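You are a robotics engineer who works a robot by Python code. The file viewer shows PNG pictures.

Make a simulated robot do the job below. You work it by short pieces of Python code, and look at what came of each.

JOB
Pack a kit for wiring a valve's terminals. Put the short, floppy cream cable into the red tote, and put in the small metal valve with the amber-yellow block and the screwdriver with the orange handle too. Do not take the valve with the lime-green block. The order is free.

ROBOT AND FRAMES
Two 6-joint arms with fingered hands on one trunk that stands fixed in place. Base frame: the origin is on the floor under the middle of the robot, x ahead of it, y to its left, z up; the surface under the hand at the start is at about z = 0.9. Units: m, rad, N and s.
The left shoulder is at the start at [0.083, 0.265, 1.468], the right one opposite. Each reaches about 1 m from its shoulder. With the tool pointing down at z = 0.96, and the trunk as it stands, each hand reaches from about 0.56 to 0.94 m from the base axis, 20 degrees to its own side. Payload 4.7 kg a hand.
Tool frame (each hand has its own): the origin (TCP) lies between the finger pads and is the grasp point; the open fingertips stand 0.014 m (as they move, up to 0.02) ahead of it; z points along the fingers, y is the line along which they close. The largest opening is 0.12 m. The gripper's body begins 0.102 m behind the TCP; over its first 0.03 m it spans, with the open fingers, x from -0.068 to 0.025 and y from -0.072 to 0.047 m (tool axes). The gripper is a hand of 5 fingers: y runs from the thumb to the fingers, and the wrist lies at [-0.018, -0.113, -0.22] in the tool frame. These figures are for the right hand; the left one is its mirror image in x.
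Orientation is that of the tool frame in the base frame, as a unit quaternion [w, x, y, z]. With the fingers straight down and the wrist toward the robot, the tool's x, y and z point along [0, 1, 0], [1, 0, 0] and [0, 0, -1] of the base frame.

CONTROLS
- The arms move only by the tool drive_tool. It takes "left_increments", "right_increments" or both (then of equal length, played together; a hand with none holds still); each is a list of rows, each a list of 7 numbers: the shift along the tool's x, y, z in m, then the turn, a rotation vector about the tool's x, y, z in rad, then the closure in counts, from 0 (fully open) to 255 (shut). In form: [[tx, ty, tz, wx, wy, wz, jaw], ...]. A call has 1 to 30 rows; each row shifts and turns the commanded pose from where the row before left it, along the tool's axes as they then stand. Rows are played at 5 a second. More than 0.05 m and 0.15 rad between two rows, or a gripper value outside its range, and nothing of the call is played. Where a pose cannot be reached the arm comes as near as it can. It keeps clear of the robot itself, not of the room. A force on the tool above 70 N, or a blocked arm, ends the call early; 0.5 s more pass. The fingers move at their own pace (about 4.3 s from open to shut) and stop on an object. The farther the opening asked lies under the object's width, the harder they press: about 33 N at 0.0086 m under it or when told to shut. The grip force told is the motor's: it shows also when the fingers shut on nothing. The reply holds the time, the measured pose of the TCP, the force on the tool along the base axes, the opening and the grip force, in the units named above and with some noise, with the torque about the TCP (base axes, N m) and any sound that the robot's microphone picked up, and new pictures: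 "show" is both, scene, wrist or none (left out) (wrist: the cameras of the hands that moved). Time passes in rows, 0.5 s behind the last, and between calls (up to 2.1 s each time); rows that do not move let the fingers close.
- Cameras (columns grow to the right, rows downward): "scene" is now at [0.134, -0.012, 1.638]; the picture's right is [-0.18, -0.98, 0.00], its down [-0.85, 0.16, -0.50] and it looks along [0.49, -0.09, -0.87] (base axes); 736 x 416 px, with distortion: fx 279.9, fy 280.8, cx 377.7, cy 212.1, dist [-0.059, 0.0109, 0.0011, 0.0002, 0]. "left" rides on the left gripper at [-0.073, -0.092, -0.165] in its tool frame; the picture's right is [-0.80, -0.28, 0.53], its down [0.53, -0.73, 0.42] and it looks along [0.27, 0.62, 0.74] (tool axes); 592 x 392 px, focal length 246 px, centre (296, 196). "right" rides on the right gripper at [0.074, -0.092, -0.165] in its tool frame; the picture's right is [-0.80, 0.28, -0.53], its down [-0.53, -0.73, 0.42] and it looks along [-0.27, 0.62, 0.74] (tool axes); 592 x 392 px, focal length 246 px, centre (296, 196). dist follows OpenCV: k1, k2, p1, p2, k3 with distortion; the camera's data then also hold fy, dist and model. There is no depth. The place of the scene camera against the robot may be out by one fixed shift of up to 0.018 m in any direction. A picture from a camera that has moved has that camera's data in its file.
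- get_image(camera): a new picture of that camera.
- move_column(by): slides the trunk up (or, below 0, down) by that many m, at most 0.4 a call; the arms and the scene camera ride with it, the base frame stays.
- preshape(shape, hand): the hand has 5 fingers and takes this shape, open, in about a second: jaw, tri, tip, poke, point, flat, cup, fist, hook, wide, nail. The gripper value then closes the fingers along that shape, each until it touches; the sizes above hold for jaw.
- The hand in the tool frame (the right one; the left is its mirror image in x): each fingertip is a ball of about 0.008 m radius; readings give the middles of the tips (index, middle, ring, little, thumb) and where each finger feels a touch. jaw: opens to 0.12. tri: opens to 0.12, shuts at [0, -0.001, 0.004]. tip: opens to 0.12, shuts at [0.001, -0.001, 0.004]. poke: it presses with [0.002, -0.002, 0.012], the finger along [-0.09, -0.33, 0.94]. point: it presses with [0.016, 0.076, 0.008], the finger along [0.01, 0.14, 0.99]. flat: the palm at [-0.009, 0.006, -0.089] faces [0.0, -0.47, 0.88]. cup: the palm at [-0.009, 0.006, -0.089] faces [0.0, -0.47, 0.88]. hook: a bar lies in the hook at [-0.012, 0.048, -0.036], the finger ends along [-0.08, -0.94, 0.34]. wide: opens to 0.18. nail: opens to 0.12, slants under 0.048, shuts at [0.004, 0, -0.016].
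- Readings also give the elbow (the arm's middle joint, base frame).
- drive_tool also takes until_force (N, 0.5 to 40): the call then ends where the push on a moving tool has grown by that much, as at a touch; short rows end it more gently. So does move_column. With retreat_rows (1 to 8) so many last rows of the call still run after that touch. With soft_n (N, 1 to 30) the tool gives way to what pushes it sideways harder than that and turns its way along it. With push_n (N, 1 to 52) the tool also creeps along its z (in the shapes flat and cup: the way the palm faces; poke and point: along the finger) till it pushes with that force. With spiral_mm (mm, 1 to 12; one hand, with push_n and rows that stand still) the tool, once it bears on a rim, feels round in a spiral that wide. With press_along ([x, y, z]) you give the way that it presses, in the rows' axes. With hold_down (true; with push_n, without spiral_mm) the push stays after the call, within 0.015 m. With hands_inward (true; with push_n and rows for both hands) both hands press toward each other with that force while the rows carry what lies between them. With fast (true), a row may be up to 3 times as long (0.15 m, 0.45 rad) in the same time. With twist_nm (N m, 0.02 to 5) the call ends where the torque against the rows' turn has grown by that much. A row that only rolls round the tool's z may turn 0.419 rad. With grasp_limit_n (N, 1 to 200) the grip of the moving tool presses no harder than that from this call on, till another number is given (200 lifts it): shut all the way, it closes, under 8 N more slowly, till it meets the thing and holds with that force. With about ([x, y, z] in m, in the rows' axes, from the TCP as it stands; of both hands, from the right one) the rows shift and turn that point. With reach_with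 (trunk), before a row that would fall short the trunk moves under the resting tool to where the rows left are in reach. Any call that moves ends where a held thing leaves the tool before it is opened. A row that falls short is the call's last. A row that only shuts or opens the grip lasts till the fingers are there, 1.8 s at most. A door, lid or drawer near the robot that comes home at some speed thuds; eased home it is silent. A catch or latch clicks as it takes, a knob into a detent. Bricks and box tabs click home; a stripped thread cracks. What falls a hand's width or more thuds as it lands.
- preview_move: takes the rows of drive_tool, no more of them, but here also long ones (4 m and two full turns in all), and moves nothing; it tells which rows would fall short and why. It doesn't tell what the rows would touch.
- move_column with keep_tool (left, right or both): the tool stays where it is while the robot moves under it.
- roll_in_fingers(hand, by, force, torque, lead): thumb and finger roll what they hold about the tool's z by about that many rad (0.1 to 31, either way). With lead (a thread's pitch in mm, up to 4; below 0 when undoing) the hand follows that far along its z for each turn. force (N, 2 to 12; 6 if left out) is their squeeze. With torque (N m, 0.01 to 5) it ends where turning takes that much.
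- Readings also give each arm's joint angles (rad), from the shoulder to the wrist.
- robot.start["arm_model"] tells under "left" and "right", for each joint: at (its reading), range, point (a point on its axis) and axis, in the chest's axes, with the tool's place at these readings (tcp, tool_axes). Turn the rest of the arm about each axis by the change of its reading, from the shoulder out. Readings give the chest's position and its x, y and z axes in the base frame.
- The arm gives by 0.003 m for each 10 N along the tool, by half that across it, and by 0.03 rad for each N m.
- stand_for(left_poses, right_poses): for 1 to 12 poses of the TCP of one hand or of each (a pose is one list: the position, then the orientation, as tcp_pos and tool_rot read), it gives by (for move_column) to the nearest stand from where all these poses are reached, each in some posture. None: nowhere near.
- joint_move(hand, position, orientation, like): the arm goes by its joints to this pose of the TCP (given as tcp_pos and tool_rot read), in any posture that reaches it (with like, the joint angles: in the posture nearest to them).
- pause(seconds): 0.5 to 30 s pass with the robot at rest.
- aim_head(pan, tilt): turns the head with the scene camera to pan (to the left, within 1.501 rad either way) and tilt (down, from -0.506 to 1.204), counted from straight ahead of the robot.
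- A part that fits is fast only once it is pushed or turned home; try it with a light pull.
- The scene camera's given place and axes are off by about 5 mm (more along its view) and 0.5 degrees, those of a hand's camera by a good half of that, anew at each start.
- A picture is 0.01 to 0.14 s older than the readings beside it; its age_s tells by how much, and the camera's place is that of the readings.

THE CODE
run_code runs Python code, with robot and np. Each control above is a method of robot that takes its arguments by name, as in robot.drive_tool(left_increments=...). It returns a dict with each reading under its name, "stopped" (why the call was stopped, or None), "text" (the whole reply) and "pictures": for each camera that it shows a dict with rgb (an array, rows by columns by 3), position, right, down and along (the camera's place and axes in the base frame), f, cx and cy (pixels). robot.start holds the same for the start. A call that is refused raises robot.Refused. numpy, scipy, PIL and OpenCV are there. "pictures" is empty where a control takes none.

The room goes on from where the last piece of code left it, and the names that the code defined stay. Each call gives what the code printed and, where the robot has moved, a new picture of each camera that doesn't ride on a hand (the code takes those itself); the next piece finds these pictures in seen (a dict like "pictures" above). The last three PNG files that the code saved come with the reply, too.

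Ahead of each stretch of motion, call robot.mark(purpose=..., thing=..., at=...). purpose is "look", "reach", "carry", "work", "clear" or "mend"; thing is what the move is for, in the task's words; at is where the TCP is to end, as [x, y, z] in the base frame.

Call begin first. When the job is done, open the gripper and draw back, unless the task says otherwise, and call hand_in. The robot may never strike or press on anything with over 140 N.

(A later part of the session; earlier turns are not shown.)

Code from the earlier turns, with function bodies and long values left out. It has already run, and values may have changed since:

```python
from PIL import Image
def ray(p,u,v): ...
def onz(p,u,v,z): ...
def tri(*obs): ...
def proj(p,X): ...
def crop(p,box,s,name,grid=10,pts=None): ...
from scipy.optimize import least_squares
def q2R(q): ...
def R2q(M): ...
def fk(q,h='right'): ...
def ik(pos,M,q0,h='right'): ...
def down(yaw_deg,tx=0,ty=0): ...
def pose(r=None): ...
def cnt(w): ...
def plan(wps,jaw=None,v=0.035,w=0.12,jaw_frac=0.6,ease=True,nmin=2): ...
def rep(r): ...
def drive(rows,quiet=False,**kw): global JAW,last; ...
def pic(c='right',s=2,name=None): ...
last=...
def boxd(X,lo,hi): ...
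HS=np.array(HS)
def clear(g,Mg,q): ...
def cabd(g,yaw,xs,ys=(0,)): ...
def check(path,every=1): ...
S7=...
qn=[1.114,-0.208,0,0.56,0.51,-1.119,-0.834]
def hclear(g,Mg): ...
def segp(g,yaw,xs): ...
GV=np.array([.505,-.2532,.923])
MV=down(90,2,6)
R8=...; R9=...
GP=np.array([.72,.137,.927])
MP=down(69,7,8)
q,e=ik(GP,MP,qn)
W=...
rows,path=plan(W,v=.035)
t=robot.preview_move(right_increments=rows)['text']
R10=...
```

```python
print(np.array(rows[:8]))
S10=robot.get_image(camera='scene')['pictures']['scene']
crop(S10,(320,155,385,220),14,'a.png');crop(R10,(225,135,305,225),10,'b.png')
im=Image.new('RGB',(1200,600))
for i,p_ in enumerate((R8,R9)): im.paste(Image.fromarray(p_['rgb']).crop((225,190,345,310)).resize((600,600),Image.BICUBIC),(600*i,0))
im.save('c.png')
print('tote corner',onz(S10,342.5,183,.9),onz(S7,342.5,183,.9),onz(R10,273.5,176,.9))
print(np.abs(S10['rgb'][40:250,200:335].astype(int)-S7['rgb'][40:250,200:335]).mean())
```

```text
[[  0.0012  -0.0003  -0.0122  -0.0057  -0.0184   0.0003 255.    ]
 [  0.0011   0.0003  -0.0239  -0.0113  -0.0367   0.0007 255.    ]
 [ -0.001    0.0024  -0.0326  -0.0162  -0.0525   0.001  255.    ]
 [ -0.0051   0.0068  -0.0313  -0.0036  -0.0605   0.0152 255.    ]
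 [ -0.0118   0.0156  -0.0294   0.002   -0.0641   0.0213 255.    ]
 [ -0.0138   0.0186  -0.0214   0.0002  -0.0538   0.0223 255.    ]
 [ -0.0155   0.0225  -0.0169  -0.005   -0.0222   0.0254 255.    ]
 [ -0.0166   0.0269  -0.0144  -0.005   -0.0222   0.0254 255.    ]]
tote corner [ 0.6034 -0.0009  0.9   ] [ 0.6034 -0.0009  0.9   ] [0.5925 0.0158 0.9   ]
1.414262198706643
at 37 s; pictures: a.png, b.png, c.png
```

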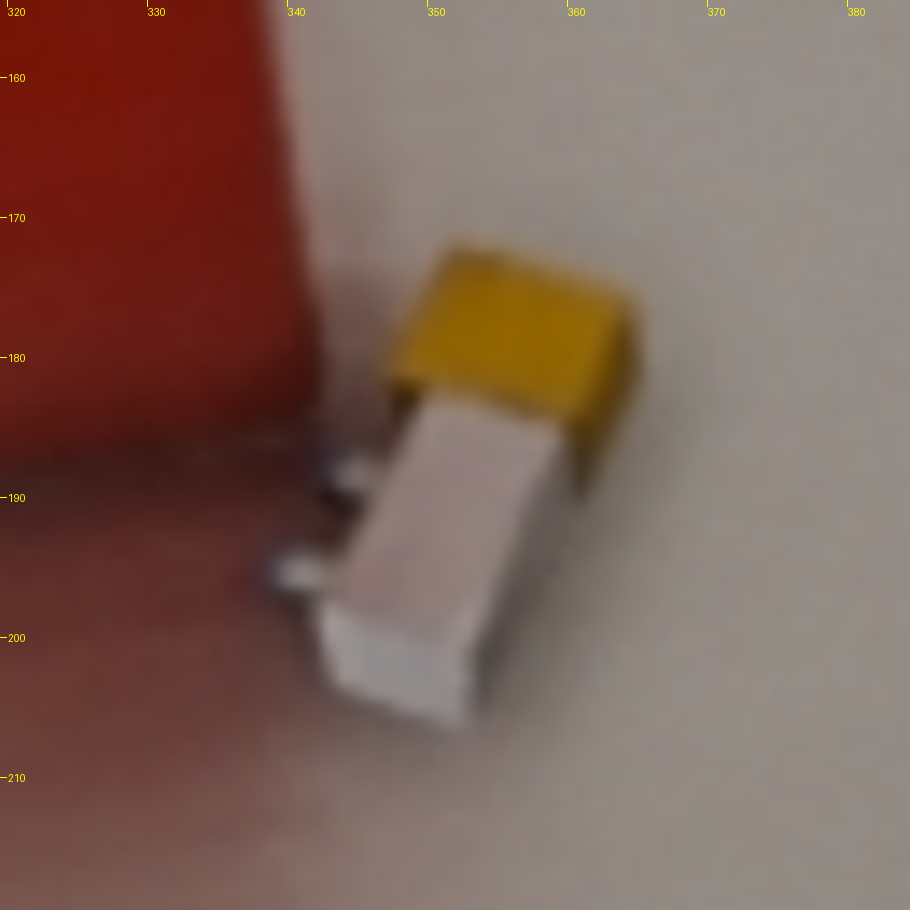

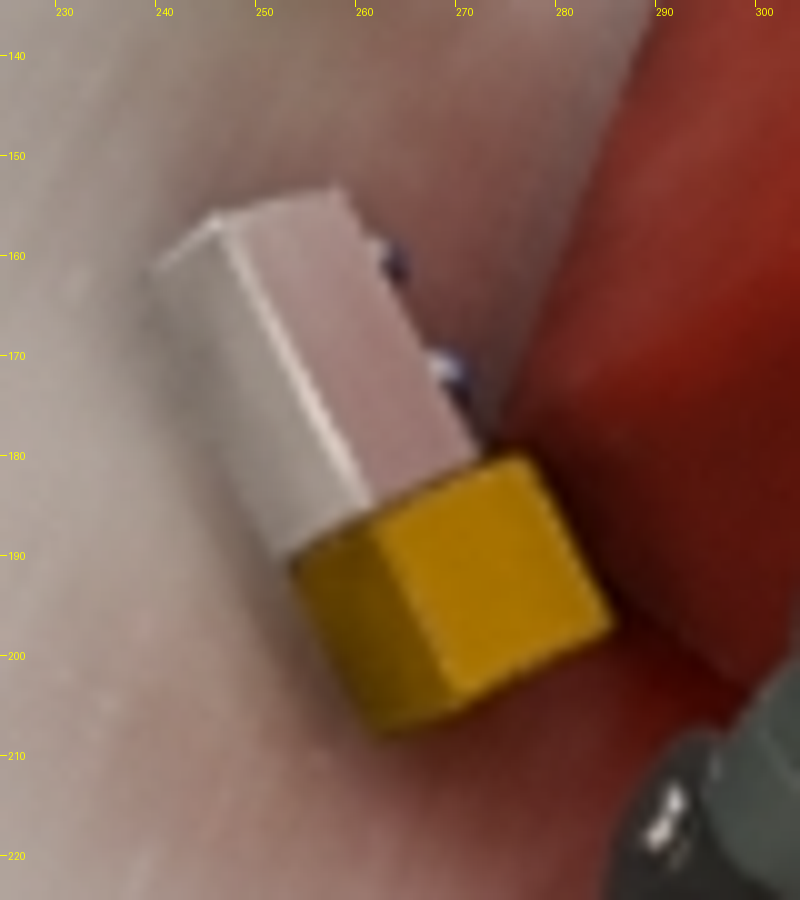

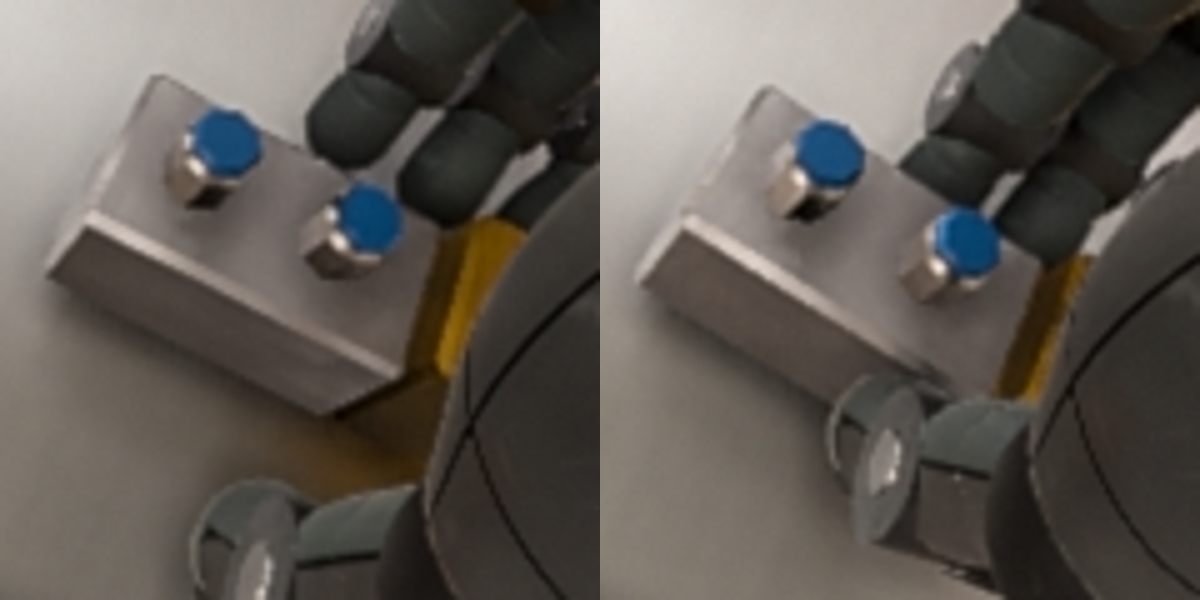

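```python
R11=robot.get_image(camera='right')['pictures']['right']
pr=dict(nearL=((342,197.5),(258.5,153.3)),nearR=((353,200.7),(246.3,156.5)),blkNL=((347,181.2),(277,180)),blkFL=((351.7,171.7),(286,197)),blkFR=((364.5,175.7),(269.5,205)),blkNR=((360.2,185),(262,186)))
T={}
for k,(a,b) in pr.items(): T[k],e=tri((S10,*a),(R11,*b));print(k,T[k],e,onz(R11,*b,.927))
n_=(T['nearL']+T['nearR'])/2;f_=(T['blkFL']+T['blkFR'])/2;ax=T['blkFR']-T['nearR']
print(n_,f_,np.degrees(np.arctan2(ax[1],ax[0])),np.linalg.norm(ax))
c_=(n_+f_)/2
for dz in (0,.05,.1,-.05):
  CP=np.array(last['chest position'])+[0,0,dz]
  for yaw in (-35,-28):
   for ty in (0,10,20):
    g=np.array([c_[0],c_[1],.918]);Mg=down(yaw,0,ty);q,e=ik(g,Mg,[.4,-.35,0,1.6,-.8,-1.5,1.0]);print(dz,yaw,ty,round(e,4),q.round(2),fk(q)[2][3].round(2),robot.stand_for(right_poses=[g.tolist()+R2q(Mg)])['text'][:110])
CP=np.array(last['chest position'])
```

```text
nearL [0.5345 0.0053 0.9331] [0.0006, 0.0006] [0.5371 0.0117 0.927 ]
nearR [ 0.5172 -0.0212  0.9371] [0.0006, 0.0006] [ 0.5207 -0.0117  0.927 ]
blkNL [ 0.5863 -0.014   0.9296] [0.0009, 0.0009] [ 0.5886 -0.0109  0.927 ]
blkFL [ 0.6162 -0.0309  0.9281] [0.0002, 0.0002] [ 0.617  -0.0298  0.927 ]
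blkFR [ 0.5937 -0.0639  0.9276] [0.0023, 0.0023] [ 0.5915 -0.0649  0.927 ]
blkNR [ 0.5638 -0.047   0.9332] [0.0001, 0.0001] [ 0.5664 -0.0421  0.927 ]
[ 0.5258 -0.008   0.9351] [ 0.6049 -0.0474  0.9279] -29.125505194866676 0.08808371940565539
0 -35 0 0.0843 [ 0.42 -0.4   0.    1.7  -0.67 -1.69  0.59] [ 0.24 -0.09  1.01] by: None
0 -35 10 0.0778 [ 0.31 -0.4   0.    1.83 -0.53 -1.58  0.59] [ 0.21 -0.09  1.  ] by: None
0 -35 20 0.069 [ 0.2  -0.4   0.    1.93 -0.39 -1.45  0.6 ] [ 0.17 -0.1   0.98] by: None
0 -28 0 0.0799 [ 0.39 -0.4   0.    1.75 -0.6  -1.64  0.45] [ 0.23 -0.09  1.01] by: None
0 -28 10 0.069 [ 0.28 -0.4   0.    1.87 -0.46 -1.55  0.47] [ 0.2  -0.1   0.99] by: None
0 -28 20 0.0565 [ 0.18 -0.4   0.    1.94 -0.32 -1.43  0.49] [ 0.16 -0.1   0.98] by: None
0.05 -35 0 0.0806 [ 0.36 -0.4   0.    1.6  -0.67 -1.53  0.64] [ 0.22 -0.09  1.05] by: None
0.05 -35 10 0.0736 [ 0.24 -0.4   0.    1.73 -0.53 -1.41  0.63] [ 0.18 -0.1   1.04] by: None
0.05 -35 20 0.0638 [ 0.13 -0.4   0.    1.82 -0.39 -1.27  0.63] [ 0.15 -0.1   1.03] by: None
0.05 -28 0 0.0761 [ 0.32 -0.4   0.    1.65 -0.6  -1.49  0.5 ] [ 0.21 -0.09  1.05] by: None
0.05 -28 10 0.0647 [ 0.21 -0.4   0.    1.77 -0.46 -1.38  0.5 ] [ 0.17 -0.1   1.04] by: None
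0.05 -28 20 0.0512 [ 0.12 -0.4   0.    1.84 -0.32 -1.26  0.5 ] [ 0.14 -0.1   1.03] by: None
0.1 -35 0 0.0731 [ 0.31 -0.4   0.    1.49 -0.69 -1.38  0.72] [ 0.2  -0.09  1.1 ] by: None
0.1 -35 10 0.0657 [ 0.19 -0.4   0.    1.62 -0.55 -1.25  0.69] [ 0.17 -0.1   1.08] by: None
0.1 -35 20 0.0551 [ 0.08 -0.4   0.    1.7  -0.41 -1.1   0.67] [ 0.13 -0.1   1.08] by: None
0.1 -28 0 0.0686 [ 0.27 -0.4   0.    1.54 -0.63 -1.33  0.57] [ 0.19 -0.1   1.09] by: None
0.1 -28 10 0.0568 [ 0.16 -0.4   0.    1.65 -0.48 -1.21  0.54] [ 0.16 -0.1   1.08] by: None
0.1 -28 20 0.0426 [ 0.07 -0.4   0.    1.72 -0.34 -1.09  0.53] [ 0.12 -0.1   1.07] by: None
-0.05 -35 0 0.0845 [ 0.5  -0.4   0.    1.78 -0.68 -1.83  0.54] [ 0.26 -0.08  0.98] by: None
-0.05 -35 10 0.0785 [ 0.4  -0.4   0.    1.91 -0.55 -1.74  0.56] [ 0.23 -0.09  0.96] by: None
-0.05 -35 20 0.0707 [ 0.29 -0.4   0.    2.01 -0.41 -1.62  0.59] [ 0.2  -0.09  0.94] by: None
-0.05 -28 0 0.0801 [ 0.47 -0.4   0.    1.83 -0.62 -1.79  0.42] [ 0.25 -0.09  0.97] by: None
-0.05 -28 10 0.0699 [ 0.37 -0.4   0.    1.95 -0.48 -1.7   0.45] [ 0.22 -0.09  0.96] by: None
-0.05 -28 20 0.0583 [ 0.27 -0.4   0.    2.03 -0.34 -1.6   0.49] [ 0.19 -0.1   0.94] by: None
at 37 s; pictures: scene
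```

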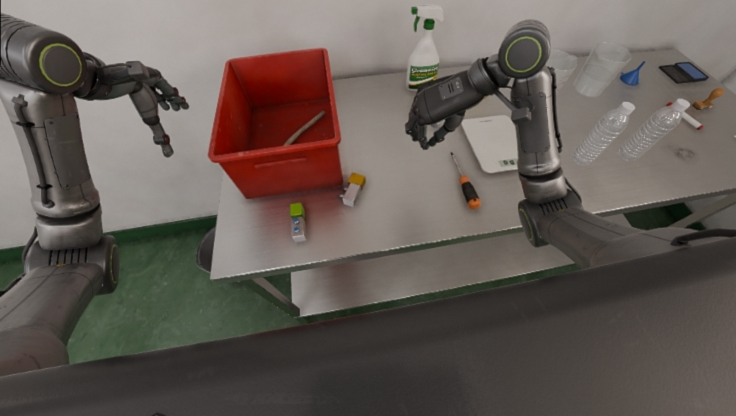

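```python
def vpts(x):
    cx,cy,a,h,hb=x;u=np.array([np.cos(a),np.sin(a),0]);l=np.array([-np.sin(a),np.cos(a),0]);o=np.array([cx,cy,.9]);z=np.array([0,0,1.])
    f=lambda s,t,hh:o+u*(s-.0435)+l*(t-.0155)+z*hh
    return dict(nearL=f(0,.031,h),nearR=f(0,0,h),blkNL=f(.054,.0406,hb),blkFL=f(.087,.0406,hb),blkFR=f(.087,0,hb),blkNR=f(.054,0,hb),b1=f(0,0,0),b2=f(.087,0,0),b3=f(.054,0,0),b4=f(0,.031,0))
obsS={k:v[0] for k,v in pr.items()};obsS.update(b1=(353,206.8),b4=(343.5,203.3),b2=(365.3,182),b3=(361,190.5))
obsR={k:v[1] for k,v in pr.items()};obsR.update(b1=(239.8,161.3),b2=(261.5,209),b3=(253,190.5))
for cam,ob in ((S10,obsS),(R11,obsR)):
    s=least_squares(lambda x:np.concatenate([proj(cam,vpts(x)[k])[0]-ob[k] for k in ob]),[.567,-.026,-.55,.027,.027]);print(s.x,np.degrees(s.x[2]),np.abs(s.fun).max())
HS_old=HS.copy()
H2=[(x,y,z,.012) for x in (-.056,-.02,.016) for y,z in [(.072,-.02),(.06,-.05),(.035,-.1),(0,-.095),(-.03,-.12),(-.05,-.145)]]+[(0,-.066,0,.012),(0,-.062,-.04,.015),(0,-.048,-.085,.025)]
H2+=[(-.018,-.113*t,-.22*t-.115*(1-t),.04) for t in np.linspace(0,1,6)]+[(.077,-.098,-.175,.025),(.04,-.1,-.19,.015)]
HS=np.array(H2)
for dz in (0,.05,.1):
  CP=np.array(last['chest position'])+[0,0,dz]
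  for ty in (-10,-15,-20,-25,-30):
    g=np.array([.568,-.026,.917]);Mg=down(148,0,ty);q,e=ik(g,Mg,[.6,0,0,1.4,1.0,-1.8,-2.0]);print(dz,ty,round(e,4),q.round(2),fk(q)[2][3].round(2),clear(g,Mg,q))
CP=np.array(last['chest position'])
```

```text
[ 0.5667 -0.0295 -0.5271  0.029   0.0269] -30.20221594631217 0.668272563344317
[ 0.5668 -0.0223 -0.6408  0.0225  0.0247] -36.71414803577821 1.4405864758535358
0 -10 0.0562 [ 0.73 -0.11  0.    1.1   0.69 -2.01 -2.1 ] [ 0.37 -0.19  1.06] (np.float64(-0.017699964811706558), 21)
0 -15 0.0482 [ 0.66 -0.09  0.    1.24  0.75 -2.01 -2.11] [ 0.35 -0.2   1.04] (np.float64(-0.010634757572297916), 3)
0 -20 0.0375 [ 0.6  -0.08  0.    1.34  0.8  -2.01 -2.13] [ 0.33 -0.21  1.03] (np.float64(-0.005667737486998437), 3)
0 -25 0.0249 [ 0.56 -0.07  0.    1.42  0.85 -2.01 -2.16] [ 0.32 -0.22  1.02] (np.float64(-0.0004439345668595992), 3)
0 -30 0.0109 [ 0.52 -0.06  0.    1.48  0.9  -2.01 -2.18] [ 0.31 -0.22  1.01] (np.float64(0.007349807820868092), 3)
0.05 -10 0.0263 [ 0.67 -0.12  0.    1.11  0.62 -2.01 -2.17] [ 0.35 -0.18  1.1 ] (np.float64(-0.017699964811706558), 21)
0.05 -15 0.0193 [ 0.61 -0.11  0.    1.21  0.67 -2.01 -2.19] [ 0.33 -0.19  1.08] (np.float64(-0.010634757572297916), 3)
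0.05 -20 0.0101 [ 0.57 -0.1   0.    1.3   0.72 -2.01 -2.22] [ 0.32 -0.2   1.07] (np.float64(-0.005667737486998437), 3)
0.05 -25 0.0 [ 0.53 -0.09  0.    1.36  0.77 -2.   -2.25] [ 0.31 -0.21  1.06] (np.float64(-0.0004439345668595992), 3)
0.05 -30 0.0 [ 0.5  -0.07  0.    1.4   0.83 -1.96 -2.29] [ 0.3  -0.22  1.05] (np.float64(0.007349807820868092), 3)
0.1 -10 0.0 [ 0.63 -0.13  0.    1.08  0.56 -1.98 -2.23] [ 0.34 -0.18  1.13] (np.float64(-0.017699964811706558), 21)
0.1 -15 0.0 [ 0.59 -0.12  0.    1.14  0.61 -1.96 -2.27] [ 0.32 -0.19  1.12] (np.float64(-0.010634757572297916), 3)
0.1 -20 0.0 [ 0.55 -0.1   0.    1.2   0.67 -1.94 -2.31] [ 0.31 -0.2   1.11] (np.float64(-0.005667737486998437), 3)
0.1 -25 0.0 [ 0.51 -0.09  0.    1.24  0.72 -1.9  -2.36] [ 0.3  -0.21  1.11] (np.float64(-0.0004439345668595992), 3)
0.1 -30 0.0 [ 0.48 -0.07  0.    1.27  0.79 -1.87 -2.41] [ 0.29 -0.22  1.1 ] (np.float64(0.007349807820868092), 3)
at 37 s; pictures: none, as the robot has not moved
```

```python
crop(R11,(225,135,305,225),10,'b.png',pts=proj(R11,np.array(list(vpts([.5667,-.0295,-.527,.027,.027]).values()))))
CPn=np.array(last['chest position'])
for dz in (0,.05):
  CP=CPn+[0,0,dz]
  for ty in (-33,-36,-40):
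    g=np.array([.567,-.029,.917]);Mg=down(150,0,ty);q,e=ik(g,Mg,[.6,0,0,1.4,1.0,-1.8,-2.0]);print(dz,ty,round(e,4),q.round(2),fk(q)[2][3:6].round(2).tolist(),clear(g,Mg,q))
for dz in (0,.05,.1):
  CP=CPn+[0,0,dz];V=[]
  for yaw in (30,50,70,90,110):
   for x in np.arange(.67,.85,.02):
    for y in np.arange(.07,.22,.015):
      g=np.array([x,y,.928]);cd=cabd(g,yaw,[-.02,0,.012],np.linspace(-.045,.045,7))
      if .015<cd<.07:
        for tx in (0,8):
          for ty in (-15,0):
            Mg=down(yaw,tx,ty)
            if hclear(g,Mg)<.008: continue
            q,e=ik(g,Mg,qn)
            if e<.001 and q[3]>.2: c,i=clear(g,Mg,q);V.append((round(c,3),i,yaw,tx,ty,round(x,3),round(y,3),round(cd,3),round(q[3],2)))
  V.sort(reverse=True);print('dz',dz)
  for v in V[:8]:print(*v)
CP=CPn
```

```text
0 -33 0.008 [ 0.51 -0.04  0.    1.49  0.94 -2.01 -2.23] [[0.31, -0.23, 1.01], [0.41, -0.21, 1.02], [0.61, -0.18, 1.11]] (np.float64(0.015286376254857136), 3)
0 -36 0.0 [ 0.5  -0.03  0.    1.52  0.97 -2.   -2.25] [[0.3, -0.23, 1.0], [0.41, -0.22, 1.02], [0.61, -0.19, 1.11]] (np.float64(0.020803263025702446), 3)
0 -40 0.0 [ 0.47 -0.02  0.    1.53  1.01 -1.96 -2.29] [[0.29, -0.24, 1.0], [0.4, -0.23, 1.01], [0.6, -0.2, 1.1]] (np.float64(0.028218402503682443), 3)
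0.05 -33 0.0 [ 0.49 -0.05  0.    1.4   0.87 -1.96 -2.35] [[0.29, -0.23, 1.05], [0.4, -0.21, 1.05], [0.61, -0.18, 1.11]] (np.float64(0.015286376254857136), 3)
0.05 -36 0.0 [ 0.47 -0.04  0.    1.41  0.91 -1.93 -2.38] [[0.29, -0.23, 1.05], [0.4, -0.22, 1.04], [0.61, -0.19, 1.11]] (np.float64(0.020803263025702446), 3)
0.05 -40 0.0 [ 0.44 -0.03  0.    1.42  0.96 -1.89 -2.42] [[0.28, -0.24, 1.04], [0.39, -0.23, 1.04], [0.6, -0.2, 1.1]] (np.float64(0.028218402503682443), 3)
dz 0
0.021 27 110 8 0 0.69 0.13 0.016 0.33
0.021 27 90 8 0 0.71 0.115 0.016 0.62
0.02 24 70 8 0 0.73 0.1 0.018 0.77
0.016 27 90 8 0 0.73 0.1 0.018 0.45
0.016 27 90 8 0 0.71 0.1 0.029 0.69
0.014 27 110 8 0 0.67 0.13 0.024 0.62
0.013 27 50 8 0 0.67 0.13 0.023 1.16
0.013 27 50 8 0 0.67 0.115 0.037 1.19
dz 0.05
0.021 27 90 8 0 0.71 0.115 0.016 0.34
0.02 24 70 8 0 0.73 0.1 0.018 0.59
0.018 27 30 8 0 0.73 0.1 0.021 0.89
0.016 27 90 8 0 0.71 0.1 0.029 0.47
0.015 27 50 8 0 0.73 0.1 0.02 0.79
0.014 27 110 8 0 0.67 0.13 0.024 0.35
0.013 27 50 8 0 0.67 0.13 0.023 1.05
0.013 27 50 8 0 0.67 0.115 0.037 1.09
dz 0.1
0.018 27 30 8 0 0.73 0.1 0.021 0.71
0.015 27 50 8 0 0.73 0.1 0.02 0.59
0.013 27 50 8 0 0.67 0.13 0.023 0.91
0.013 27 50 8 0 0.67 0.115 0.037 0.96
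0.013 27 50 8 0 0.67 0.1 0.05 1.0
0.01 27 70 8 -15 0.69 0.115 0.027 0.95
0.01 27 70 8 -15 0.69 0.1 0.04 1.0
0.01 27 70 8 -15 0.69 0.085 0.052 1.04
at 37 s; pictures: b.png
```

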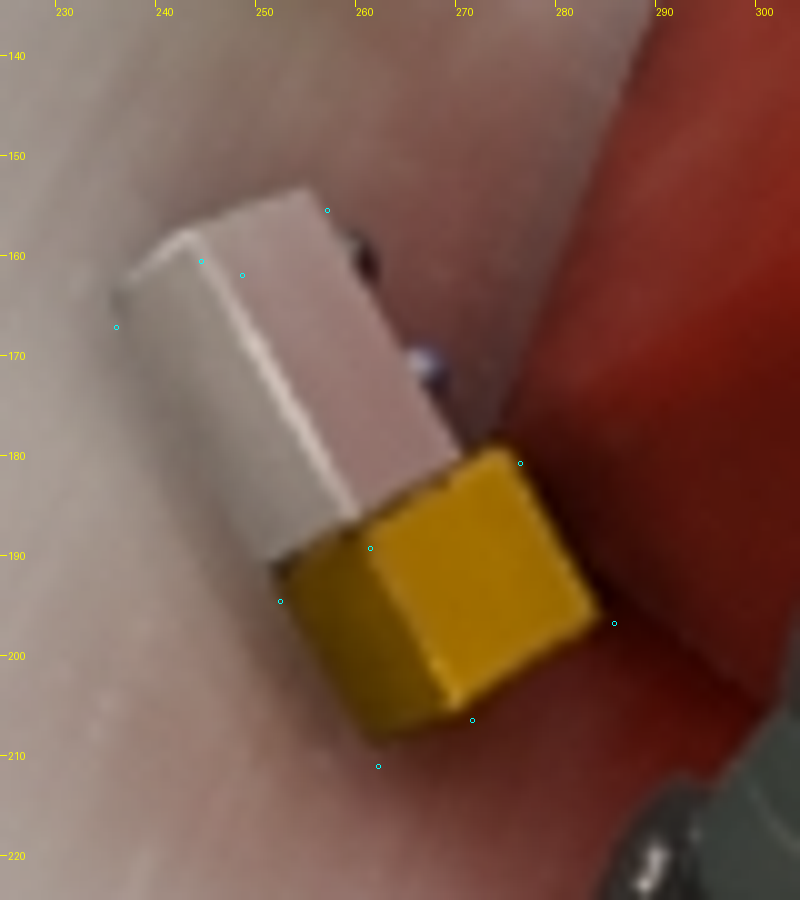

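```python
GV=np.array([.566,-.028,.918]);MV=down(150,0,-38)
PRE=GV-MV[:,2]*.055
W=[([.54,-.13,1.02],down(125,0,-31)),(PRE,down(150,0,-42))]
rows,path=plan(W,v=.025,w=.1);check(path,2)
t=robot.preview_move(right_increments=plan(W+[(GV,MV)],v=.025,w=.1)[0])['text'];print(t)
if t.startswith('every row'):
    robot.mark(purpose='mend',thing='small metal valve with the amber-yellow block',at=GV.tolist())
    last=robot.preshape(shape='tri',hand='right');rep(last);JAW=0
    rows,path=plan(W,v=.025,w=.1,jaw=cnt(.114))
    drive(rows)
    R12=pic('right');S12=pic('scene')
```

```text
[ 0.544 -0.198  1.082] 0.0 [ 0.54  0.38  0.    2.1   1.15 -1.95 -0.74] clr 0.105 6 elb [ 0.33 -0.4   1.05]
[ 0.542 -0.187  1.071] 0.0 [ 0.51  0.36  0.    2.1   1.17 -1.93 -0.9 ] clr 0.088 0 elb [ 0.32 -0.4   1.03]
[ 0.541 -0.171  1.056] 0.0 [ 0.48  0.31  0.    2.07  1.19 -1.92 -1.12] clr 0.068 0 elb [ 0.31 -0.38  1.02]
[ 0.54  -0.152  1.039] 0.0 [ 0.46  0.26  0.    2.04  1.18 -1.93 -1.34] clr 0.054 0 elb [ 0.3  -0.36  1.01]
[ 0.54 -0.13  1.02] 0.0 [ 0.44  0.2   0.    1.99  1.17 -1.96 -1.57] clr 0.053 0 elb [ 0.29 -0.34  1.  ]
[ 0.542 -0.105  0.999] 0.0 [ 0.43  0.14  0.    1.9   1.19 -1.97 -1.8 ] clr 0.059 0 elb [ 0.28 -0.31  0.99]
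[ 0.546 -0.075  0.975] 0.0 [ 0.44  0.08  0.    1.77  1.17 -1.99 -2.04] clr 0.068 0 elb [ 0.29 -0.29  0.99]
[ 0.549 -0.057  0.961] 0.0006 [ 0.45  0.05  0.    1.69  1.16 -2.01 -2.17] clr 0.063 18 elb [ 0.29 -0.27  0.99]
every row is in reach
right fingertips at the last pose, as now bent (base frame): [[0.559, -0.028, 0.909], [0.563, -0.011, 0.921], [0.574, -0.002, 0.937], [0.574, 0.002, 0.96], [0.574, -0.03, 0.914]]
time_s: 38.0
right_tcp_pos: [0.5445, -0.2004, 1.0843]
right_tool_rot: [0.096, 0.036, 0.995, 0.0]
right_force: [-0.8, 0.4, -0.5]
right_moment: [-0.01, 0.02, 0.03]
right_width: 0.114
right_gripper_force: 0.1
right_shape: tri
right_fingertips: [[0.0097, 0.0652, 0.0047], [-0.0109, 0.0656, 0.0046], [-0.0285, -0.0091, -0.0644], [-0.0429, -0.0098, -0.0686], [-0.0005, -0.064, 0.0046]]
right_joint angles: [0.538, 0.396, 0.0, 2.126, 1.162, -1.95, -0.688]
right_elbow: [0.3272, -0.4047, 1.0481]
chest position: [0.0052, -0.0006, 1.3646]
time_s: 42.3
right_tcp_pos: [0.5494, -0.0584, 0.959]
right_tool_rot: [0.311, -0.465, 0.809, 0.179]
right_force: [0.4, 0.1, -0.2]
right_moment: [-0.04, 0.02, 0.0]
right_width: 0.1095
right_gripper_force: 0.0
right_shape: tri
right_fingertips: [[0.0101, 0.0648, 0.0044], [-0.0102, 0.066, 0.0043], [-0.03, -0.0079, -0.0655], [-0.0429, -0.0099, -0.0727], [0.0003, -0.0661, 0.003]]
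right_joint angles: [0.438, 0.056, 0.0, 1.717, 1.166, -2.011, -2.161]
right_elbow: [0.2869, -0.2706, 0.9896]
right joints allow a turn about the tool's z of: [2.094, 0.0]
chest position: [0.0051, 0.0002, 1.3646]
at 42 s; pictures: scene, right.png, scene.png
```

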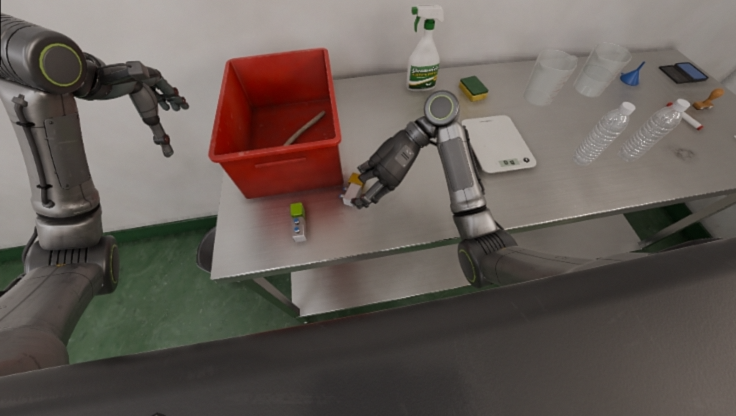

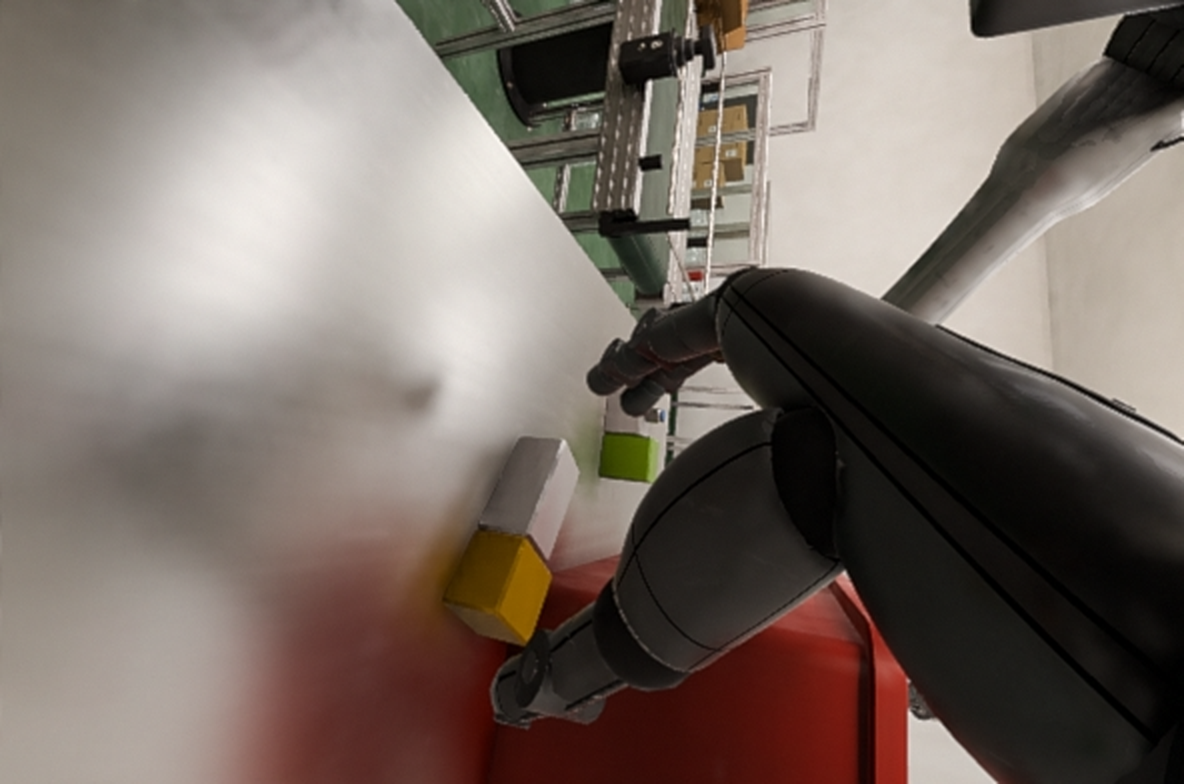

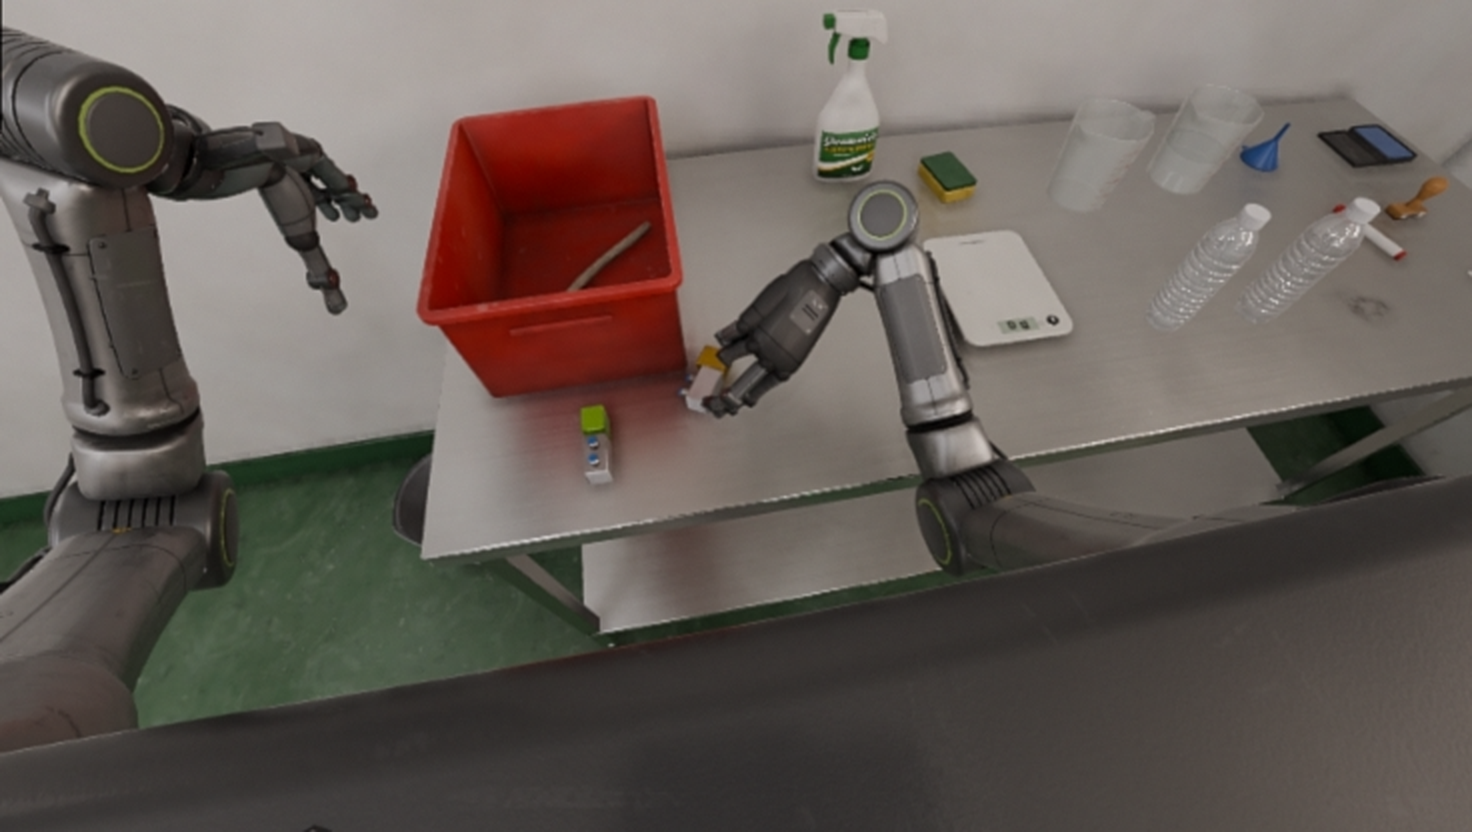

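```python
p,M=pose();tips=np.array(last['right_fingertips'])@M.T+p
ob=dict(nearL=(290,237),nearR=(281,219.5),blkNL=(276,288),blkFL=(262.5,324),blkFR=(248.5,308),blkNR=(263.5,268.5),b1=(260,218.5),b2=(221.5,300.5),b3=(238.5,264))
s=least_squares(lambda x:np.concatenate([proj(R12,vpts(x)[k])[0]-ob[k] for k in ob]),[.567,-.026,-.55,.027,.027]);print(s.x,np.degrees(s.x[2]),np.abs(s.fun).max())
s2=least_squares(lambda x:np.concatenate([proj(R12,vpts(x[:5])[k]+[0,0,x[5]])[0]-ob[k] for k in ob]+[proj(S10,vpts(x[:5])[k]+[0,0,x[5]])[0]-obsS[k] for k in obsS]),[.567,-.026,-.55,.027,.027,0]);print(s2.x,np.degrees(s2.x[2]),np.abs(s2.fun).max())
crop(R12,(205,160,345,375),5,'b.png',pts=np.r_[proj(R12,np.array(list(vpts(s.x).values()))),proj(R12,tips)])
```

```text
[ 0.5705 -0.0259 -0.5201  0.0265  0.0266] -29.79737740414601 2.1055741236106655
[ 0.5696 -0.0293 -0.5252  0.0252  0.0256  0.0025] -30.0946040002718 1.8368118517249172
at 42 s; pictures: b.png
```

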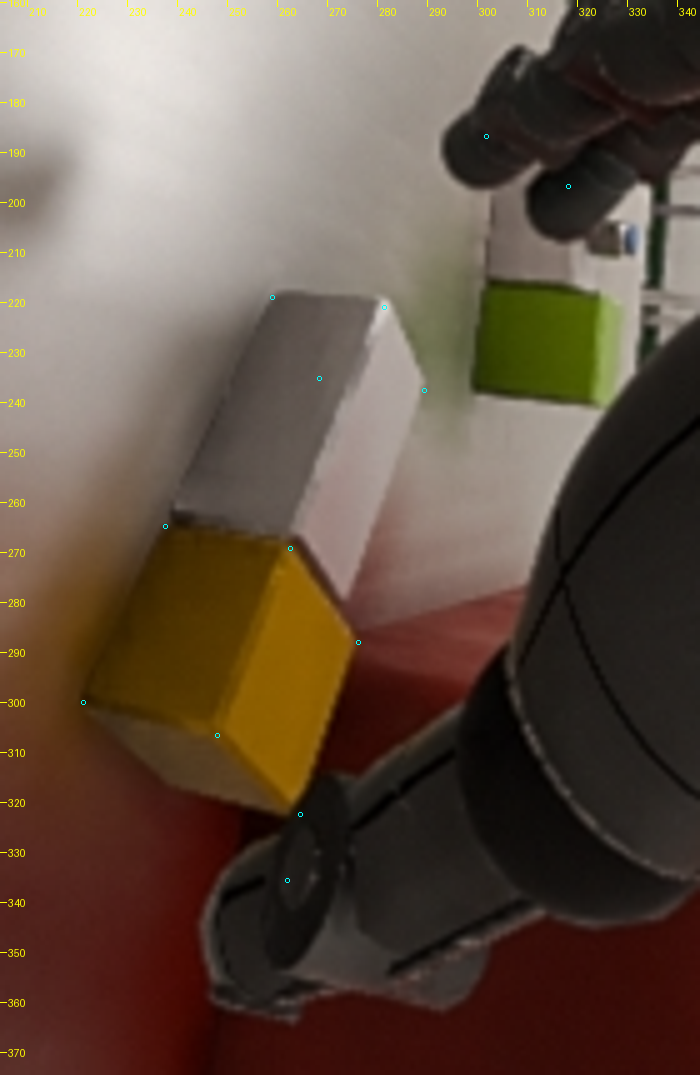

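```python
GV=np.array([.5667,-.0293,.9195])
robot.mark(purpose='mend',thing='small metal valve with the amber-yellow block',at=GV.tolist())
rows,path=plan([([.563,-.035,.937],down(150,0,-40)),(GV,MV)],v=.008,ease=False)
r=drive(rows,until_force=3)
R13=pic('right');S13=robot.get_image(camera='scene')['pictures']['scene']
p,M=pose();tips=np.array(last['right_fingertips'])@M.T+p;print(tips)
crop(S13,(315,140,405,225),10,'a.png')
```

```text
time_s: 44.9
right_tcp_pos: [0.5649, -0.0288, 0.9221]
right_tool_rot: [0.281, -0.476, 0.817, 0.164]
right_force: [-0.6, -0.3, 0.1]
right_moment: [0.0, 0.0, 0.0]
right_width: 0.1095
right_gripper_force: 0.2
right_shape: tri
right_fingertips: [[0.0101, 0.0648, 0.0044], [-0.0102, 0.066, 0.0043], [-0.03, -0.0079, -0.0655], [-0.0429, -0.0099, -0.0727], [0.0003, -0.0661, 0.003]]
right_joint angles: [0.475, -0.024, 0.0, 1.567, 1.004, -2.007, -2.25]
right_elbow: [0.2966, -0.2364, 0.9961]
right joints allow a turn about the tool's z of: [1.92, 0.0]
chest position: [0.0053, 0.0004, 1.3646]
[[ 0.5059 -0.0014  0.9124]
 [ 0.5127  0.013   0.925 ]
 [ 0.5636 -0.0472  0.9922]
 [ 0.5682 -0.0432  1.0058]
 [ 0.6232 -0.06    0.9195]]
at 45 s; pictures: scene, right.png, a.png
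```

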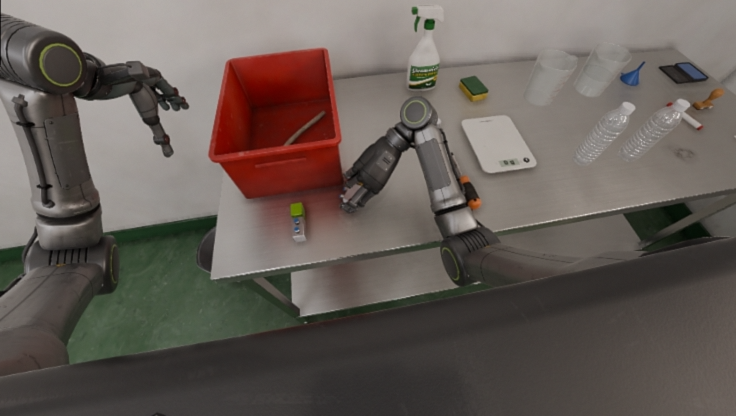

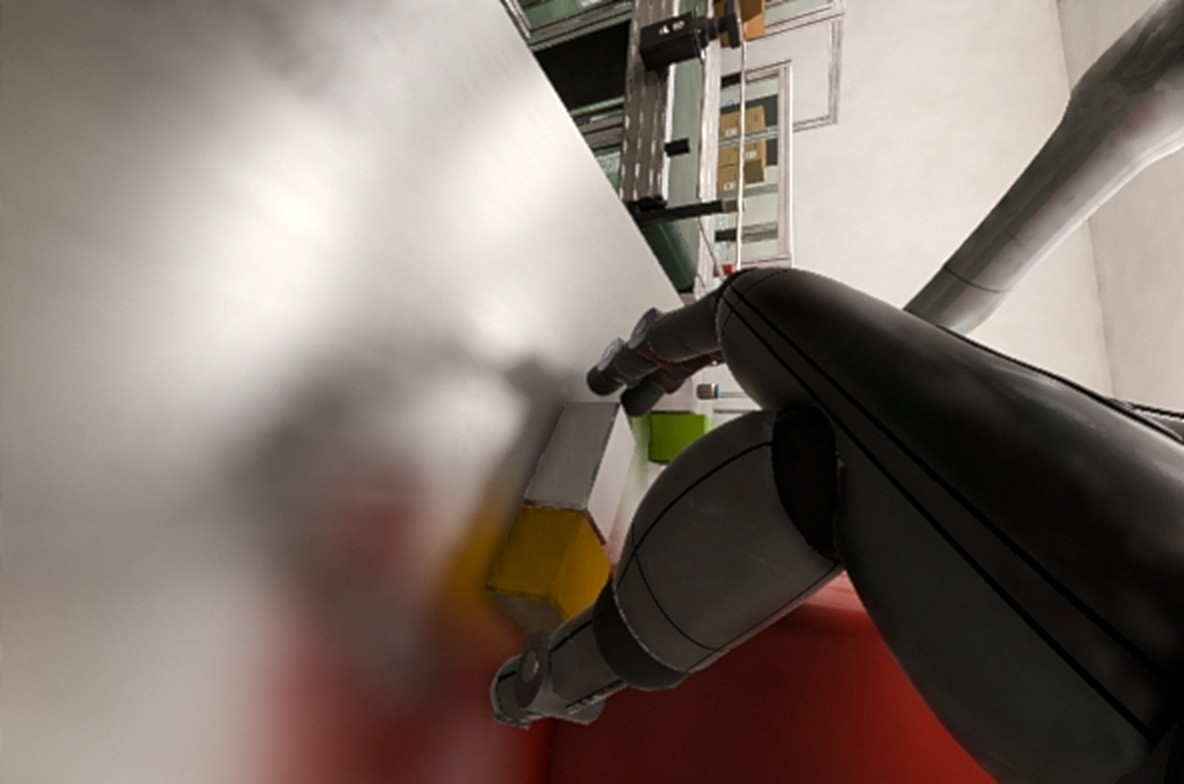

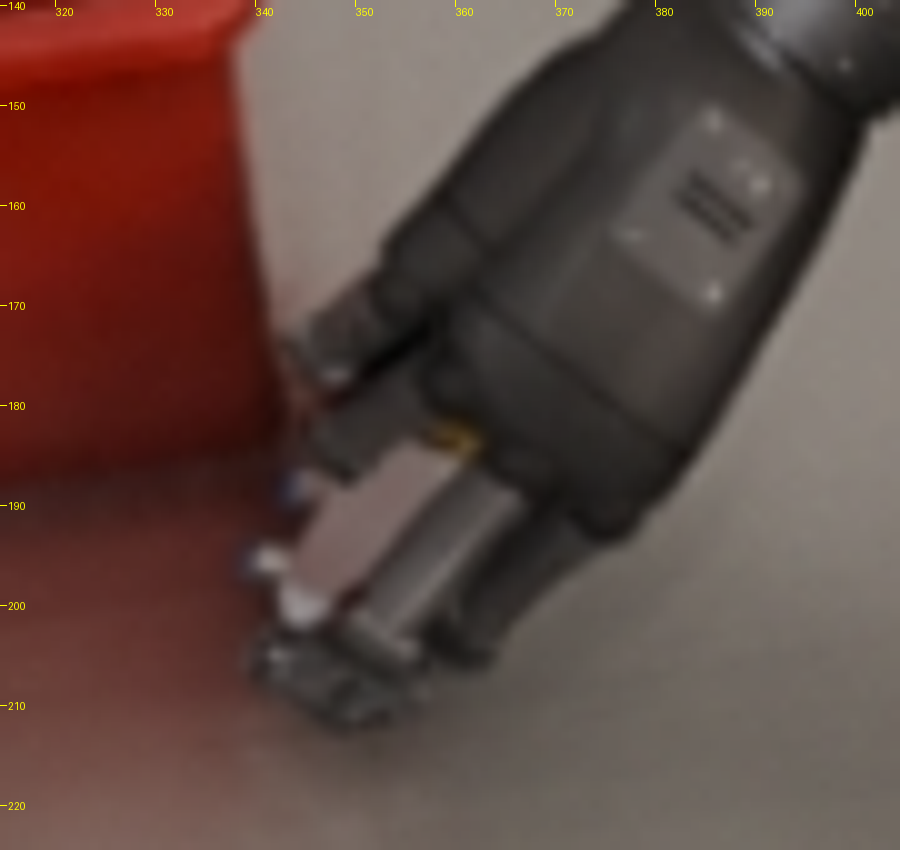

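```python
d=M.T@np.array([.001,0,-.0035])
r=drive([[*map(float,d),0,0,0,cnt(.106)],[0,0,0,0,0,0,cnt(.101)],[0,0,0,0,0,0,cnt(.075)],[0,0,0,0,0,0,cnt(.075)]],grasp_limit_n=14)
R14=pic('right')
p,M=pose();print(np.array(last['right_fingertips'])@M.T+p)
```

```text
time_s: 46.7
right_tcp_pos: [0.5647, -0.0297, 0.9188]
right_tool_rot: [0.279, -0.475, 0.818, 0.167]
right_force: [-0.5, 0.8, 2.3]
right_mean force: [-0.86, 0.39, 2.64]
right_moment: [0.13, 0.21, 0.02]
right_width: 0.0878
right_gripper_force: 14.4
right_shape: tri
right_fingertips: [[0.0093, 0.054, 0.005], [-0.0101, 0.0542, 0.0051], [-0.0303, -0.0071, -0.0765], [-0.0428, -0.0075, -0.0831], [0.0005, -0.0492, 0.0035]]
right_touch: [[0.01, 0.0523, 0.0083], [-0.0098, 0.0485, 0.005], -, -, [-0.001, -0.0422, 0.0041]]
right_joint angles: [0.475, -0.023, 0.0, 1.555, 1.007, -2.002, -2.257]
right_elbow: [0.2942, -0.2421, 0.996]
right joints allow a turn about the tool's z of: [1.92, 0.0]
chest position: [0.0057, 0.0009, 1.3642]
[[ 0.5156 -0.0067  0.9096]
 [ 0.523   0.0067  0.9214]
 [ 0.56   -0.0536  0.9977]
 [ 0.5633 -0.0488  1.0106]
 [ 0.6083 -0.0524  0.9153]]
at 47 s; pictures: scene, right.png
```

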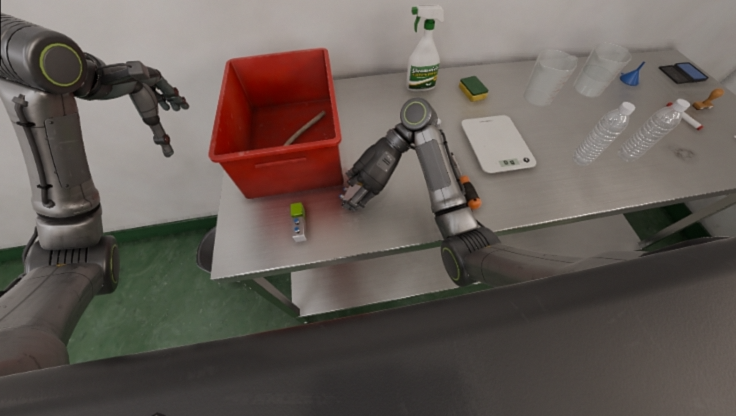

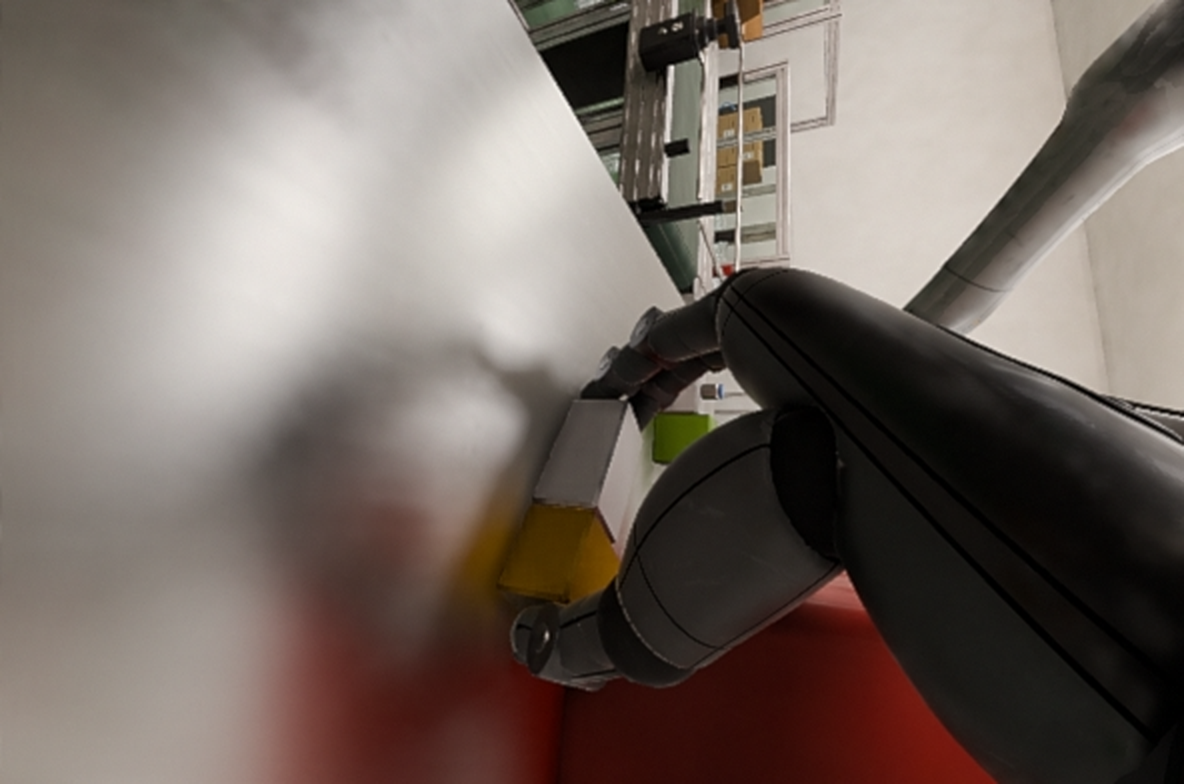

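```python
robot.mark(purpose='carry',thing='small metal valve with the amber-yellow block',at=[.69,.12,.93])
rows,path=plan([([.561,-.045,.935],down(148,0,-40)),([.562,-.075,.95],down(138,0,-37))],v=.008,w=.04)
t=robot.preview_move(right_increments=rows)['text'];print(len(rows),t)
if t.startswith('every row'):
    r=drive(rows);R15=pic('right')
```

```text
10 every row is in reach
right fingertips at the last pose, as now bent (base frame): [[0.521, -0.041, 0.939], [0.531, -0.029, 0.95], [0.553, -0.095, 1.028], [0.558, -0.09, 1.041], [0.602, -0.105, 0.946]]
time_s: 49.1
right_tcp_pos: [0.5638, -0.0727, 0.9486]
right_tool_rot: [0.292, -0.384, 0.867, 0.127]
right_force: [-0.3, 0.1, -1.5]
right_moment: [-0.02, 0.01, -0.02]
right_width: 0.088
right_gripper_force: 13.9
right_shape: tri
right_fingertips: [[0.0103, 0.0526, 0.0044], [-0.0098, 0.0529, 0.0051], [-0.0298, -0.0048, -0.0782], [-0.0434, -0.0069, -0.0837], [0.0008, -0.0502, 0.0043]]
right_touch: [[0.0106, 0.0475, 0.0051], [-0.0101, 0.0467, 0.0055], -, -, [0.0009, -0.0432, 0.0038]]
right_joint angles: [0.414, 0.059, 0.0, 1.759, 1.059, -1.934, -2.011]
right_elbow: [0.2744, -0.2754, 0.9866]
right joints allow a turn about the tool's z of: [1.92, 0.0]
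chest position: [0.0062, 0.0005, 1.3642]
at 49 s; pictures: scene, right.png
```

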